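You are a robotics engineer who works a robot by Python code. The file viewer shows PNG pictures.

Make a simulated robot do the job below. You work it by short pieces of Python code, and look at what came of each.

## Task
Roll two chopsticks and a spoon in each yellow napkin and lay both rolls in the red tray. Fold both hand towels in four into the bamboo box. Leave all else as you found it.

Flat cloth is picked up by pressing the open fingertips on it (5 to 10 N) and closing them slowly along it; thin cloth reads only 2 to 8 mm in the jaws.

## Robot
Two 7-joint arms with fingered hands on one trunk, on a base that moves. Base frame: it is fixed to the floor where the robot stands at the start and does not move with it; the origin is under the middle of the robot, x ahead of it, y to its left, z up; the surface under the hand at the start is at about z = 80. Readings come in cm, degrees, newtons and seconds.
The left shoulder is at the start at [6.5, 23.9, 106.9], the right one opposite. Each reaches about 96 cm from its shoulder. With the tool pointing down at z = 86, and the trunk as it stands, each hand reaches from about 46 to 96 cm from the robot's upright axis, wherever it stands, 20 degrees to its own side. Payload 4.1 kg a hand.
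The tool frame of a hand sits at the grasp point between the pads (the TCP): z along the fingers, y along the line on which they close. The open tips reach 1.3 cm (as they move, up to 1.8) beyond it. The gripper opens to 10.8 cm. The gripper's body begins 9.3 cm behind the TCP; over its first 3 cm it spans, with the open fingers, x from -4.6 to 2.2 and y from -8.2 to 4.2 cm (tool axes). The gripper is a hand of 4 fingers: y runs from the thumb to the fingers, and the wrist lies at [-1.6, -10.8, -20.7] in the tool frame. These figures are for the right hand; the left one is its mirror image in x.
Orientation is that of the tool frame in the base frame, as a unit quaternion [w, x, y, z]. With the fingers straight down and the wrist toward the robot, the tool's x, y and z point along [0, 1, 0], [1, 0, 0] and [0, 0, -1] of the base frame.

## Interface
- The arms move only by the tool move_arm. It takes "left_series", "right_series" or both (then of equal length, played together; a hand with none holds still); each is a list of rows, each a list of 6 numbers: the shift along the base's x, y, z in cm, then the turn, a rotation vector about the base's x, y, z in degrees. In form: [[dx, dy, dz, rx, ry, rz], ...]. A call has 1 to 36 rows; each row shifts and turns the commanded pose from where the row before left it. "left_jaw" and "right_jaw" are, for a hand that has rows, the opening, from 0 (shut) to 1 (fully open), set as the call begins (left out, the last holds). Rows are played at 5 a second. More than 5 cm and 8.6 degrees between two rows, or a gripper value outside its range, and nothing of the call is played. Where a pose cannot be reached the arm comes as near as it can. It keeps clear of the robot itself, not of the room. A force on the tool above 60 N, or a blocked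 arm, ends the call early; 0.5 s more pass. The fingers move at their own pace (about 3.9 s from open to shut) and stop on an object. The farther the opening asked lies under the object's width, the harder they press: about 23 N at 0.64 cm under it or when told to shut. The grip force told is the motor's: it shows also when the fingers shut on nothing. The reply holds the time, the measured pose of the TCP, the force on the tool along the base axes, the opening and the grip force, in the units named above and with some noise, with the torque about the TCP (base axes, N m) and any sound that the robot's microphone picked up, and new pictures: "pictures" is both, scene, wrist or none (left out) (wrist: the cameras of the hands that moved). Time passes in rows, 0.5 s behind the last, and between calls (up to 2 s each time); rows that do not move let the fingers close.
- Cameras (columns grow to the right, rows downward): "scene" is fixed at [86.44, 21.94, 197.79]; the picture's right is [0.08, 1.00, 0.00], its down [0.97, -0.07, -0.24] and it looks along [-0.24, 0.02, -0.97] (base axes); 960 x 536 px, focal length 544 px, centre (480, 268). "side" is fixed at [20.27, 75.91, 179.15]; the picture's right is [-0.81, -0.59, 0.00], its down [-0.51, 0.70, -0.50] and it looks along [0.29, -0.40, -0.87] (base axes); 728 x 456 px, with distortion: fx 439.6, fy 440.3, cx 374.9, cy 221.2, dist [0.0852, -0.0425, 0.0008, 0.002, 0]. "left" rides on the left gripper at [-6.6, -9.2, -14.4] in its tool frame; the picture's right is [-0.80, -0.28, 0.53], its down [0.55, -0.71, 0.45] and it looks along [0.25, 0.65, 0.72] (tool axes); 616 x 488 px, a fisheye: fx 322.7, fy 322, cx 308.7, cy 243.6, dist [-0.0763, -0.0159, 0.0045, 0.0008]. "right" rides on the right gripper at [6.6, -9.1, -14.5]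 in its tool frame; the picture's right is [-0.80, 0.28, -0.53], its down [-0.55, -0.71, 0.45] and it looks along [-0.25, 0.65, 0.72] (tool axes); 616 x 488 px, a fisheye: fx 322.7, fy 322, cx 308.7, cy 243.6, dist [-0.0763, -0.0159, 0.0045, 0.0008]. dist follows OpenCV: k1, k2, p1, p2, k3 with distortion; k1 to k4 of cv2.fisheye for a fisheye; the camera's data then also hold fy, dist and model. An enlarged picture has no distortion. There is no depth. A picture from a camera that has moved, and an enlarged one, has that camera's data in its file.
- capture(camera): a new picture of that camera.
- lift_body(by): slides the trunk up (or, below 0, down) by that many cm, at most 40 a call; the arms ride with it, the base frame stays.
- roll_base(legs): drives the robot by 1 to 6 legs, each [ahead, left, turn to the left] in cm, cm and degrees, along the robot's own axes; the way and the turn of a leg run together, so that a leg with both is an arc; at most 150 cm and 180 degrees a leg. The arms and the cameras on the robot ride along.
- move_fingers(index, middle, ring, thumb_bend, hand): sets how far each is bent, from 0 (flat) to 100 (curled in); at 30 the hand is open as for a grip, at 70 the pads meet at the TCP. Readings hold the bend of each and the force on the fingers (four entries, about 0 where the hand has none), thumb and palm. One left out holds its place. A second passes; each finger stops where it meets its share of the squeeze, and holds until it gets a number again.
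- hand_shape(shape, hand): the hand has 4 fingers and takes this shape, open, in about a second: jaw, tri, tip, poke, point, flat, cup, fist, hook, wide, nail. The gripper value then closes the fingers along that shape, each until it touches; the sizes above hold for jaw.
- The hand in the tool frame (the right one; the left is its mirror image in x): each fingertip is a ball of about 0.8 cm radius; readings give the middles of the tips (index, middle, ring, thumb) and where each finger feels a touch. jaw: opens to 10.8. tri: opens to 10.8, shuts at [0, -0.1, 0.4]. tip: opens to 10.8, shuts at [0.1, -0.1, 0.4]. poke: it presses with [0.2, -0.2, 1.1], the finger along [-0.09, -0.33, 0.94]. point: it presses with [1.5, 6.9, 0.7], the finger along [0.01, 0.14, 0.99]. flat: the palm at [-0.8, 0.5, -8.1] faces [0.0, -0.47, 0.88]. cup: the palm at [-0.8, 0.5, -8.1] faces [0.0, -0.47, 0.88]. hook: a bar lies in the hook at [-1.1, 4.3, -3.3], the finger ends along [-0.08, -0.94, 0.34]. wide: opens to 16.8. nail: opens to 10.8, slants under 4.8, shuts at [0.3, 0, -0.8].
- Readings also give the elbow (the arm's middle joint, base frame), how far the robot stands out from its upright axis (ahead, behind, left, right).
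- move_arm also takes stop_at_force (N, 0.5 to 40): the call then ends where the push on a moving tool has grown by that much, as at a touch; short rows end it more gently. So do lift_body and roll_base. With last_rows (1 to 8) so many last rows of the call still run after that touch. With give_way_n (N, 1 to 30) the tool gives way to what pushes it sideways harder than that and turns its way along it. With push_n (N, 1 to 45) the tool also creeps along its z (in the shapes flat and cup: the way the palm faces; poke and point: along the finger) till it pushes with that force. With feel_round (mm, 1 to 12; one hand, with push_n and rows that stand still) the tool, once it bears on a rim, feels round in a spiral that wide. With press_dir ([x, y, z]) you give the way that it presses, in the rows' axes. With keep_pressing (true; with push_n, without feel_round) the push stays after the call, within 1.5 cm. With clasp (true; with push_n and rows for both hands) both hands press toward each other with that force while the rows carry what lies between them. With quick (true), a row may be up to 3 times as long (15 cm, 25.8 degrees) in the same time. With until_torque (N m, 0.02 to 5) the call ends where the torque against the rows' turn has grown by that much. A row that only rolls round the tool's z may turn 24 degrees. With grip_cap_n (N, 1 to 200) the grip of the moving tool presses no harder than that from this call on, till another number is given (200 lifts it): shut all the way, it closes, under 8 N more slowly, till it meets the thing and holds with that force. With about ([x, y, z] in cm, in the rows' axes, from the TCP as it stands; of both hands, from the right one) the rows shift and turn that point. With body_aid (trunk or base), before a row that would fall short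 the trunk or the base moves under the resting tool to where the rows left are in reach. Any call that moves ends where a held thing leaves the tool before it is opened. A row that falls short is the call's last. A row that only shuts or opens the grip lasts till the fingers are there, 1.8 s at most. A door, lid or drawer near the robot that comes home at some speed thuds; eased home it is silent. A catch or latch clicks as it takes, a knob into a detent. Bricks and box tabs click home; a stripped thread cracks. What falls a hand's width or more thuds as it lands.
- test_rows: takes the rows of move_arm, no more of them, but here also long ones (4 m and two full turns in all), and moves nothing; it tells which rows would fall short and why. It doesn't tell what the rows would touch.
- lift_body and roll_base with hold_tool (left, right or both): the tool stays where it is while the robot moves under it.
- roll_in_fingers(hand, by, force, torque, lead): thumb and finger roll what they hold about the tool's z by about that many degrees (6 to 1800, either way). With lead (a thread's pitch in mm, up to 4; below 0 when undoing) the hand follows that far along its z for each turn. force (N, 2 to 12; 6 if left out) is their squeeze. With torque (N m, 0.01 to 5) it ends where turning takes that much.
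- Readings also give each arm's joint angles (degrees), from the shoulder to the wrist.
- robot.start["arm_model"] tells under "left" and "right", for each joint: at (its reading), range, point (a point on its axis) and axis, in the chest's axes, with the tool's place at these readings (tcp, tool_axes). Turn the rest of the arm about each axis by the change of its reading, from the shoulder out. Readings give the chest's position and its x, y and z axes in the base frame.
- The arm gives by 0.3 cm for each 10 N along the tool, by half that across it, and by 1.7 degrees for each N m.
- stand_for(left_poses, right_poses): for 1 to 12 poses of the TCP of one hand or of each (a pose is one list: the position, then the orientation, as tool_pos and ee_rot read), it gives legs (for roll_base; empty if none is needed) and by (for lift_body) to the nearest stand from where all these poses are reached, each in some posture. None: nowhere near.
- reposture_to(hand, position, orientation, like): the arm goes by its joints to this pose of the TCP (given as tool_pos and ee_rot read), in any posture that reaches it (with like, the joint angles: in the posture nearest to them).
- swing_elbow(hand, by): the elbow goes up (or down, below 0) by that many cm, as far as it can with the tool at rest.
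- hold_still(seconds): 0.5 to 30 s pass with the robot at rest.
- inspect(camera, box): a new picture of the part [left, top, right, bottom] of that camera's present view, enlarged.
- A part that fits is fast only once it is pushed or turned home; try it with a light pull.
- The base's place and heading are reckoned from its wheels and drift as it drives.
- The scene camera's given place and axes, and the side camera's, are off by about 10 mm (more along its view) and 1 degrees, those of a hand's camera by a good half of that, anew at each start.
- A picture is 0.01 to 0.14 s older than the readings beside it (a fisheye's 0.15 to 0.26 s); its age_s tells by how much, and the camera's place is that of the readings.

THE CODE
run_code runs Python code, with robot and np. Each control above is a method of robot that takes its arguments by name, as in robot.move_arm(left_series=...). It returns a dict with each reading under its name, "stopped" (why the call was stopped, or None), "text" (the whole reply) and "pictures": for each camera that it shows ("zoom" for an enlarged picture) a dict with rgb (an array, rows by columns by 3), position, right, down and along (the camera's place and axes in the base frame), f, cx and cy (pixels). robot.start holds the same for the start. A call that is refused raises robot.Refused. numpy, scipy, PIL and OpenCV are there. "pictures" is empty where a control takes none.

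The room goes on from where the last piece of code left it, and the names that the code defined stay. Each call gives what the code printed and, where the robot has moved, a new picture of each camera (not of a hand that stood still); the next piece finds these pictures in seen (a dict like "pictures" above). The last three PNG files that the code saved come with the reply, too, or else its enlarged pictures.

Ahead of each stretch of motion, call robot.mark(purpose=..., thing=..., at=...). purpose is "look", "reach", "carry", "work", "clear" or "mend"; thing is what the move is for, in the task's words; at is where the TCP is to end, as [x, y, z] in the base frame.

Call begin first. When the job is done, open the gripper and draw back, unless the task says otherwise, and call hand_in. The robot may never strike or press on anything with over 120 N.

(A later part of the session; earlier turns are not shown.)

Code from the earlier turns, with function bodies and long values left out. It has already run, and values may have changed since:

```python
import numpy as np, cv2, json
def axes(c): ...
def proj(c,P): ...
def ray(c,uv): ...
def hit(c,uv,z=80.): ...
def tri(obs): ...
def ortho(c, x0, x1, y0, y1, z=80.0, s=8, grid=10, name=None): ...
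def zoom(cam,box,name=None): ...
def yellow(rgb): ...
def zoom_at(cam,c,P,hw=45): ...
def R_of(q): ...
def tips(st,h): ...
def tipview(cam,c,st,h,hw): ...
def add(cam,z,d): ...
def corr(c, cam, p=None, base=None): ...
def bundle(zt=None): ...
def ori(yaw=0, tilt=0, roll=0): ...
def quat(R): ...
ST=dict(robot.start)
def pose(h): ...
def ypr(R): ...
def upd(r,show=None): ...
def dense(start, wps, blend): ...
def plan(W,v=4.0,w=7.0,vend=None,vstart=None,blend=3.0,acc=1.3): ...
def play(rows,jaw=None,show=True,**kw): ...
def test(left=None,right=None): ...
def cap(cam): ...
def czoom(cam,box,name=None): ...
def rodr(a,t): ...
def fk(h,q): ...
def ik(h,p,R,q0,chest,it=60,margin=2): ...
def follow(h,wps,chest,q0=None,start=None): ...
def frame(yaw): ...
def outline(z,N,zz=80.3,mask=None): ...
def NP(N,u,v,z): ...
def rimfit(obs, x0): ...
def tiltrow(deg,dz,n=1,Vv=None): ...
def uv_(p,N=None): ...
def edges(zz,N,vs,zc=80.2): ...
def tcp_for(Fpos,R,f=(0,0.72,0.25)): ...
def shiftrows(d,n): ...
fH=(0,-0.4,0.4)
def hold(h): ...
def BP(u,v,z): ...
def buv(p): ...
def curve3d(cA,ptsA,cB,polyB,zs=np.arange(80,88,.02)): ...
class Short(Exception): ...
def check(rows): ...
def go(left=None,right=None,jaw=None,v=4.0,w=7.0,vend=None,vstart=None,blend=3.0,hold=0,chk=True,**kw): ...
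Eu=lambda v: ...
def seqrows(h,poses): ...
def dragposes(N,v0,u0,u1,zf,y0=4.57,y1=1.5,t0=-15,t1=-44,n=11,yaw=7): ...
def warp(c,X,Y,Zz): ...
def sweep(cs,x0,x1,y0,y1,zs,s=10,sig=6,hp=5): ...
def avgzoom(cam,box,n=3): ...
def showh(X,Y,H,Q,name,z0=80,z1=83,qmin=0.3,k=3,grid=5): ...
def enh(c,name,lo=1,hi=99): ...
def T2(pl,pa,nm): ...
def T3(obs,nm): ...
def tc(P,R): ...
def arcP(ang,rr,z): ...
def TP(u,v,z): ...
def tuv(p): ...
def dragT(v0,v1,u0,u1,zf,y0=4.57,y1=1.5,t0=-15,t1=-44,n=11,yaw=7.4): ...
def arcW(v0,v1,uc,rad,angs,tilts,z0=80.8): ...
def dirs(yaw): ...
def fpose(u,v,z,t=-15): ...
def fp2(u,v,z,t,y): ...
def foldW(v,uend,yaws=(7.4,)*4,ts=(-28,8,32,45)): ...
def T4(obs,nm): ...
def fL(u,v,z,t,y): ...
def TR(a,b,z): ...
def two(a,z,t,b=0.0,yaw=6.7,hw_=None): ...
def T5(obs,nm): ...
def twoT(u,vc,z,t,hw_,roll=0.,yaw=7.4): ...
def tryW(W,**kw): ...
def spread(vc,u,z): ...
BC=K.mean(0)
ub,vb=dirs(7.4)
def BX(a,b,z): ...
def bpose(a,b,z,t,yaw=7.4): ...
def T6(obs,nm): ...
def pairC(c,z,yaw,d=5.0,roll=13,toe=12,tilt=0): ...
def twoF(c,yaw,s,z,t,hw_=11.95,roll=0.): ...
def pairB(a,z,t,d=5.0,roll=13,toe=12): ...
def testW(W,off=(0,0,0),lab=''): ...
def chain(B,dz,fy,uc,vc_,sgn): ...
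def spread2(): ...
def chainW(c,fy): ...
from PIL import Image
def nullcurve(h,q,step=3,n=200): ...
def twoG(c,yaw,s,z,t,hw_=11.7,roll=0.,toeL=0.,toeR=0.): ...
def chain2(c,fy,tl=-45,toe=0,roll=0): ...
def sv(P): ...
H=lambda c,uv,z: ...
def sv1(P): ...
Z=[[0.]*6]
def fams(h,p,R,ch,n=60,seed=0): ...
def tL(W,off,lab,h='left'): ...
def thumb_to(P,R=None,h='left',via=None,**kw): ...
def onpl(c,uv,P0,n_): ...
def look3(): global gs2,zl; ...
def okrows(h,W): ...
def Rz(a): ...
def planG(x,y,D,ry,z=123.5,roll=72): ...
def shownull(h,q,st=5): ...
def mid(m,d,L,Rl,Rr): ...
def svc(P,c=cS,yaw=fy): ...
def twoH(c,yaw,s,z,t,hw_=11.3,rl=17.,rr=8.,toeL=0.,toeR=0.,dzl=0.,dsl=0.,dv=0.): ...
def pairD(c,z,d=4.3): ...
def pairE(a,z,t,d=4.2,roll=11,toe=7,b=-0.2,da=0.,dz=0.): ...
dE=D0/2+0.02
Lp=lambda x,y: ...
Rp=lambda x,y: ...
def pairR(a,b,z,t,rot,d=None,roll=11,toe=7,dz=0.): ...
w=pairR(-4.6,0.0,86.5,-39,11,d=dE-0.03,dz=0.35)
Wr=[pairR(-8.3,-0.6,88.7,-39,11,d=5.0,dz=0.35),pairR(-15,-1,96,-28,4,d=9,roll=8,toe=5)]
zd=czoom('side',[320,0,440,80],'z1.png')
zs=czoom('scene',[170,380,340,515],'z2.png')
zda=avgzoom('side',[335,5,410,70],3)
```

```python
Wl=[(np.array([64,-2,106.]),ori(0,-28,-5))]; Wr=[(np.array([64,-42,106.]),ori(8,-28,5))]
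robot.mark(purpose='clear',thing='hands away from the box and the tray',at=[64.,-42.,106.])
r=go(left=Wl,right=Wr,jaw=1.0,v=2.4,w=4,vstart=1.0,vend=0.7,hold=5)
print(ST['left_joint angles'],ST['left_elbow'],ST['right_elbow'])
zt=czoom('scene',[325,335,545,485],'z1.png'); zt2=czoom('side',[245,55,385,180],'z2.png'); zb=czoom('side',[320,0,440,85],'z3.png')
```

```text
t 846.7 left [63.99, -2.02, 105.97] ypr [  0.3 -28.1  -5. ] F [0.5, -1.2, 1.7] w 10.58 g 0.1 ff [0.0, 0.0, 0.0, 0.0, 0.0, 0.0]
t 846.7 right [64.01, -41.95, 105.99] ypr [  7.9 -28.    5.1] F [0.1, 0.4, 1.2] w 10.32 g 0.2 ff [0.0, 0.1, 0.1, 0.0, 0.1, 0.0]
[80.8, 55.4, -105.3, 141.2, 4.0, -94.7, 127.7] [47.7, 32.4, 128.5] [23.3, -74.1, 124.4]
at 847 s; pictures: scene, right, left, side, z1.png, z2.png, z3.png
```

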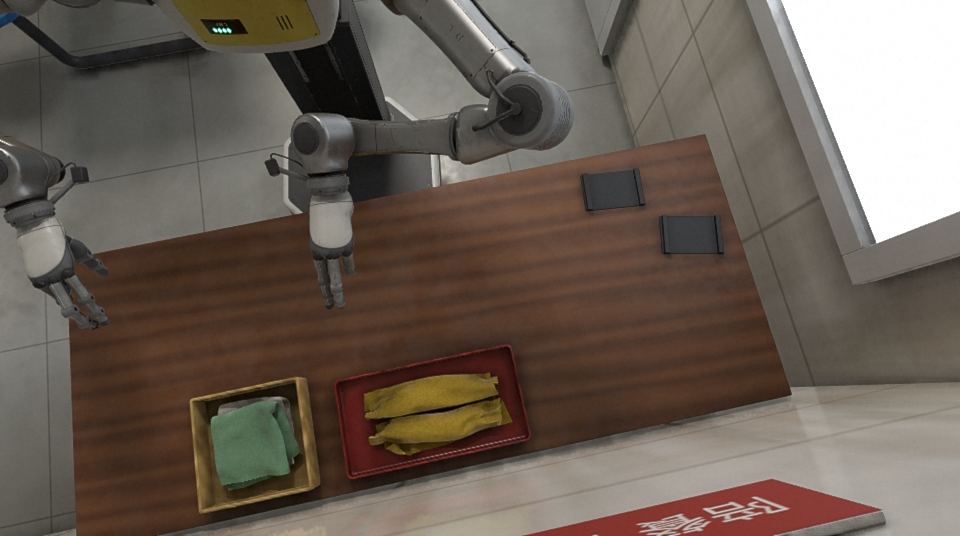

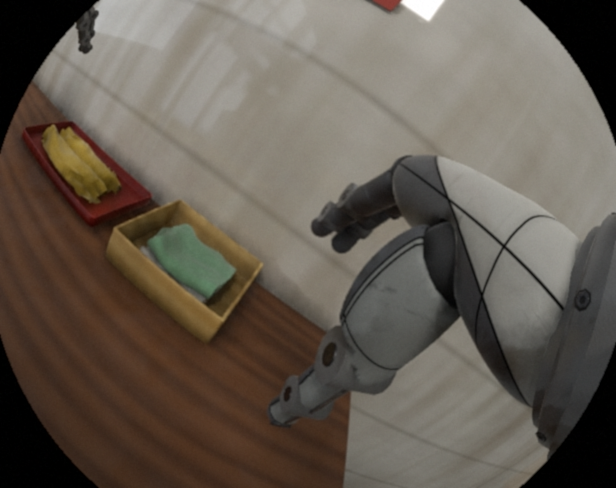

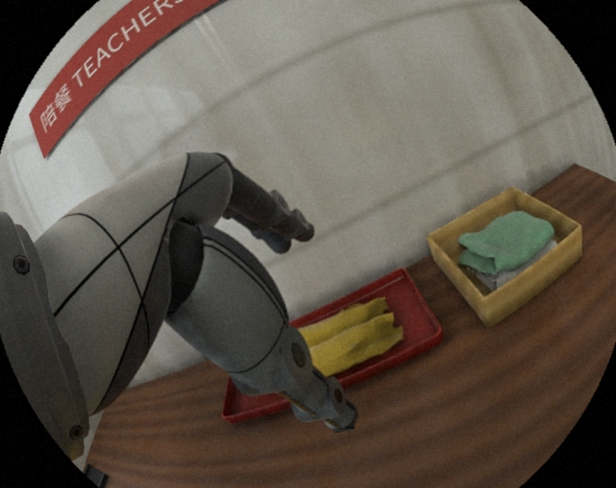

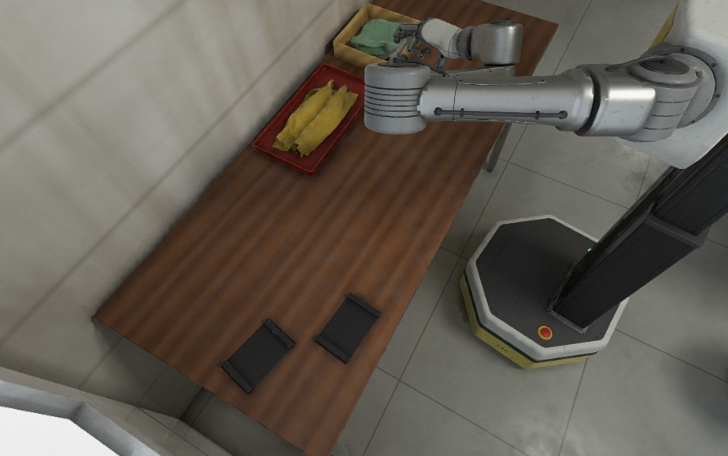

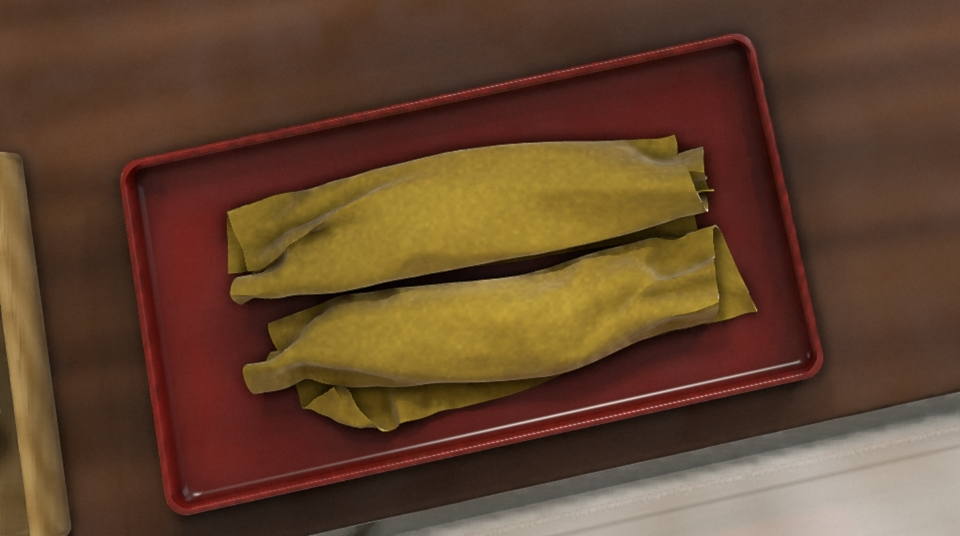

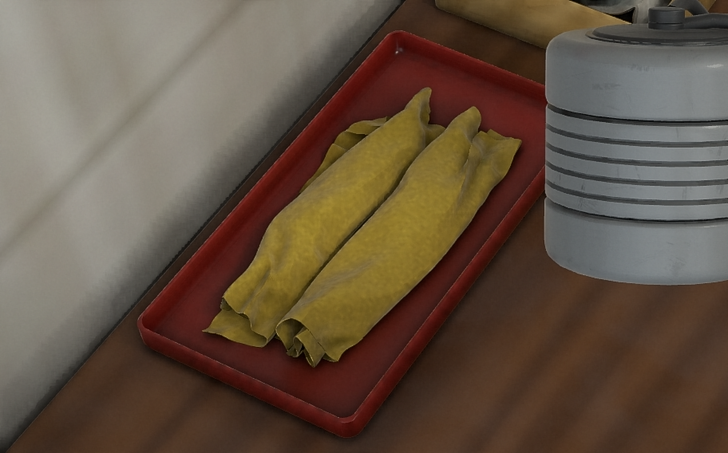

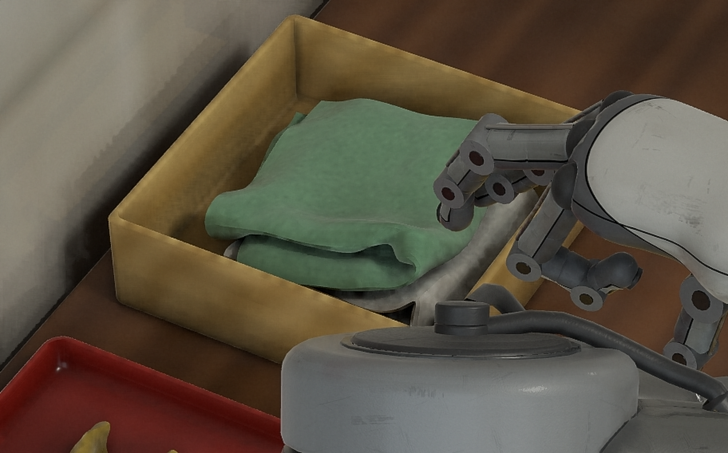

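```python
a=robot.start['pictures']['scene']['rgb']; b=cap('scene')['rgb']
Image.fromarray(np.vstack([a,b])).save('z1.png')
Image.fromarray(((a.astype(np.float32)+b)/2).astype(np.uint8)[130:536,160:800]).resize((1280,812),Image.BICUBIC).save('z2.png')
```

```text
at 847 s; pictures: z1.png, z2.png
```

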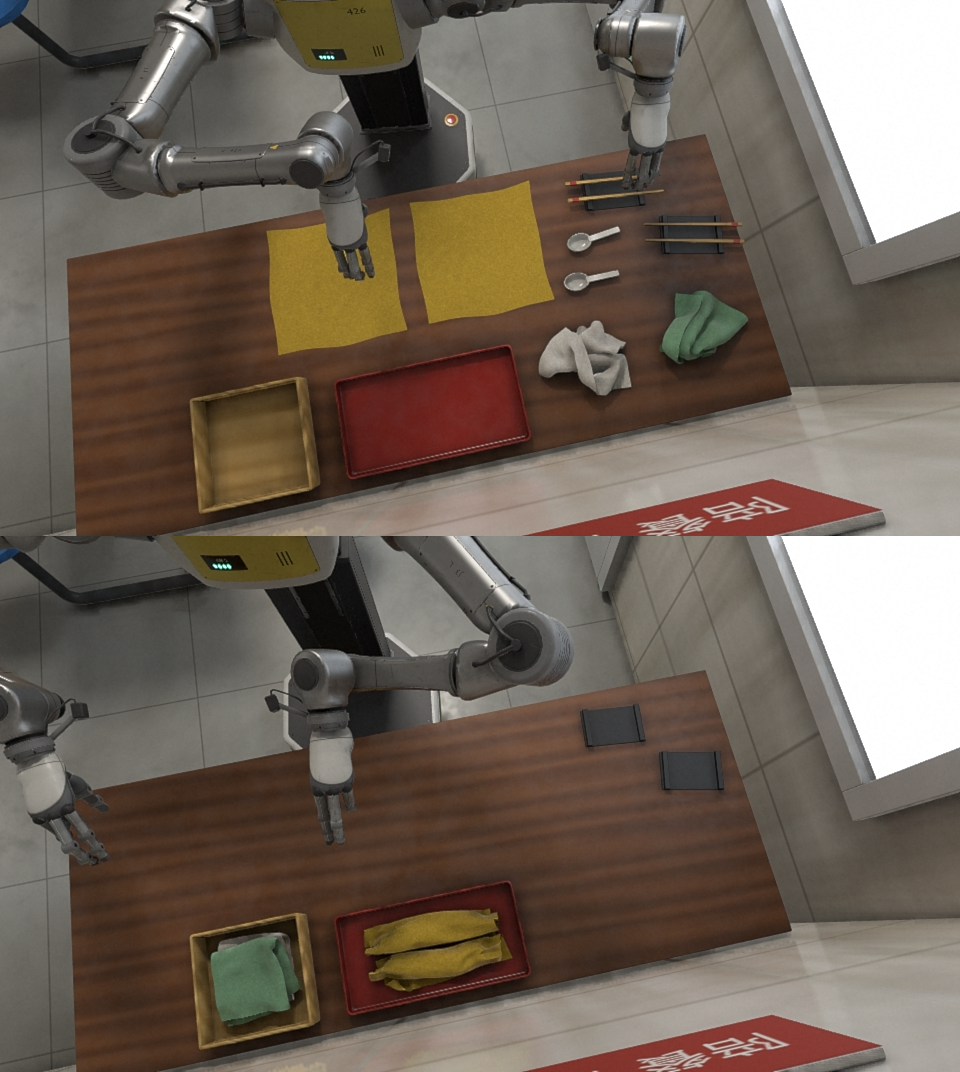

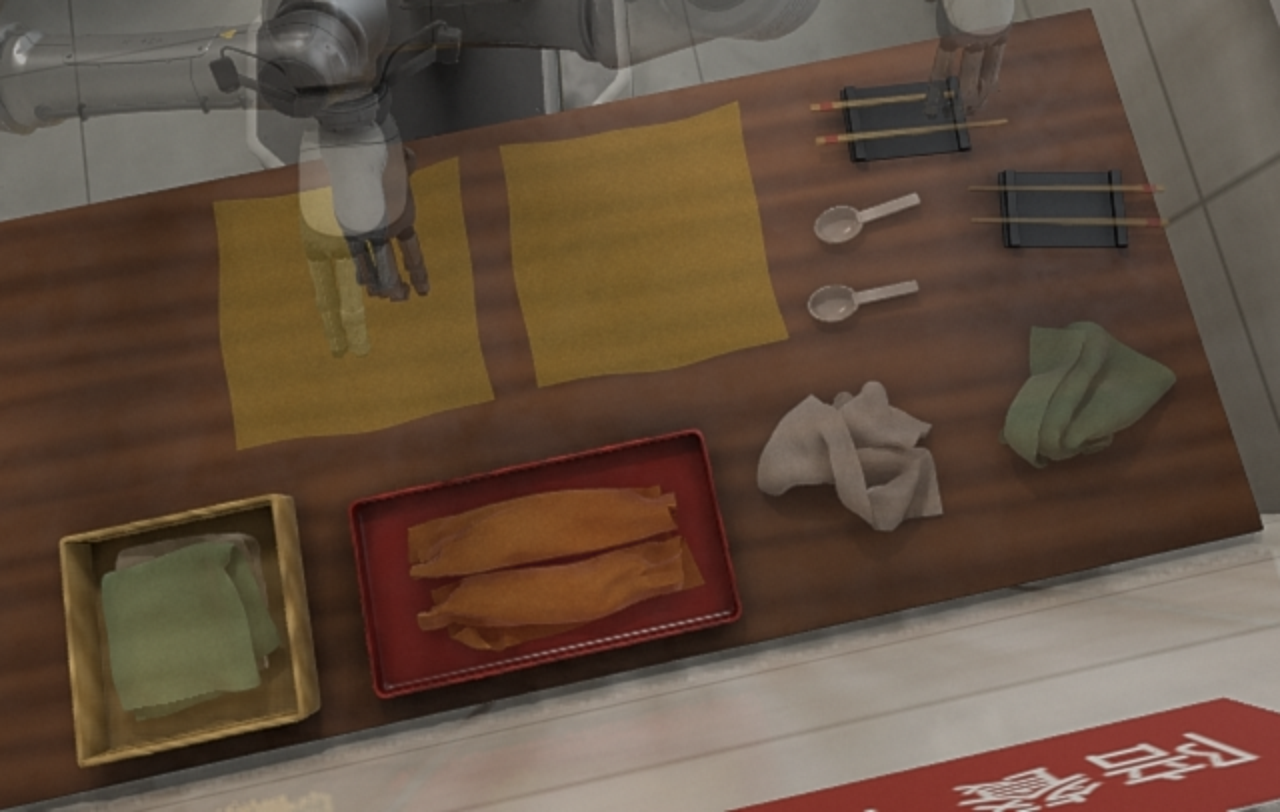

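Request:
hand_in()

```text
Handed in.
```

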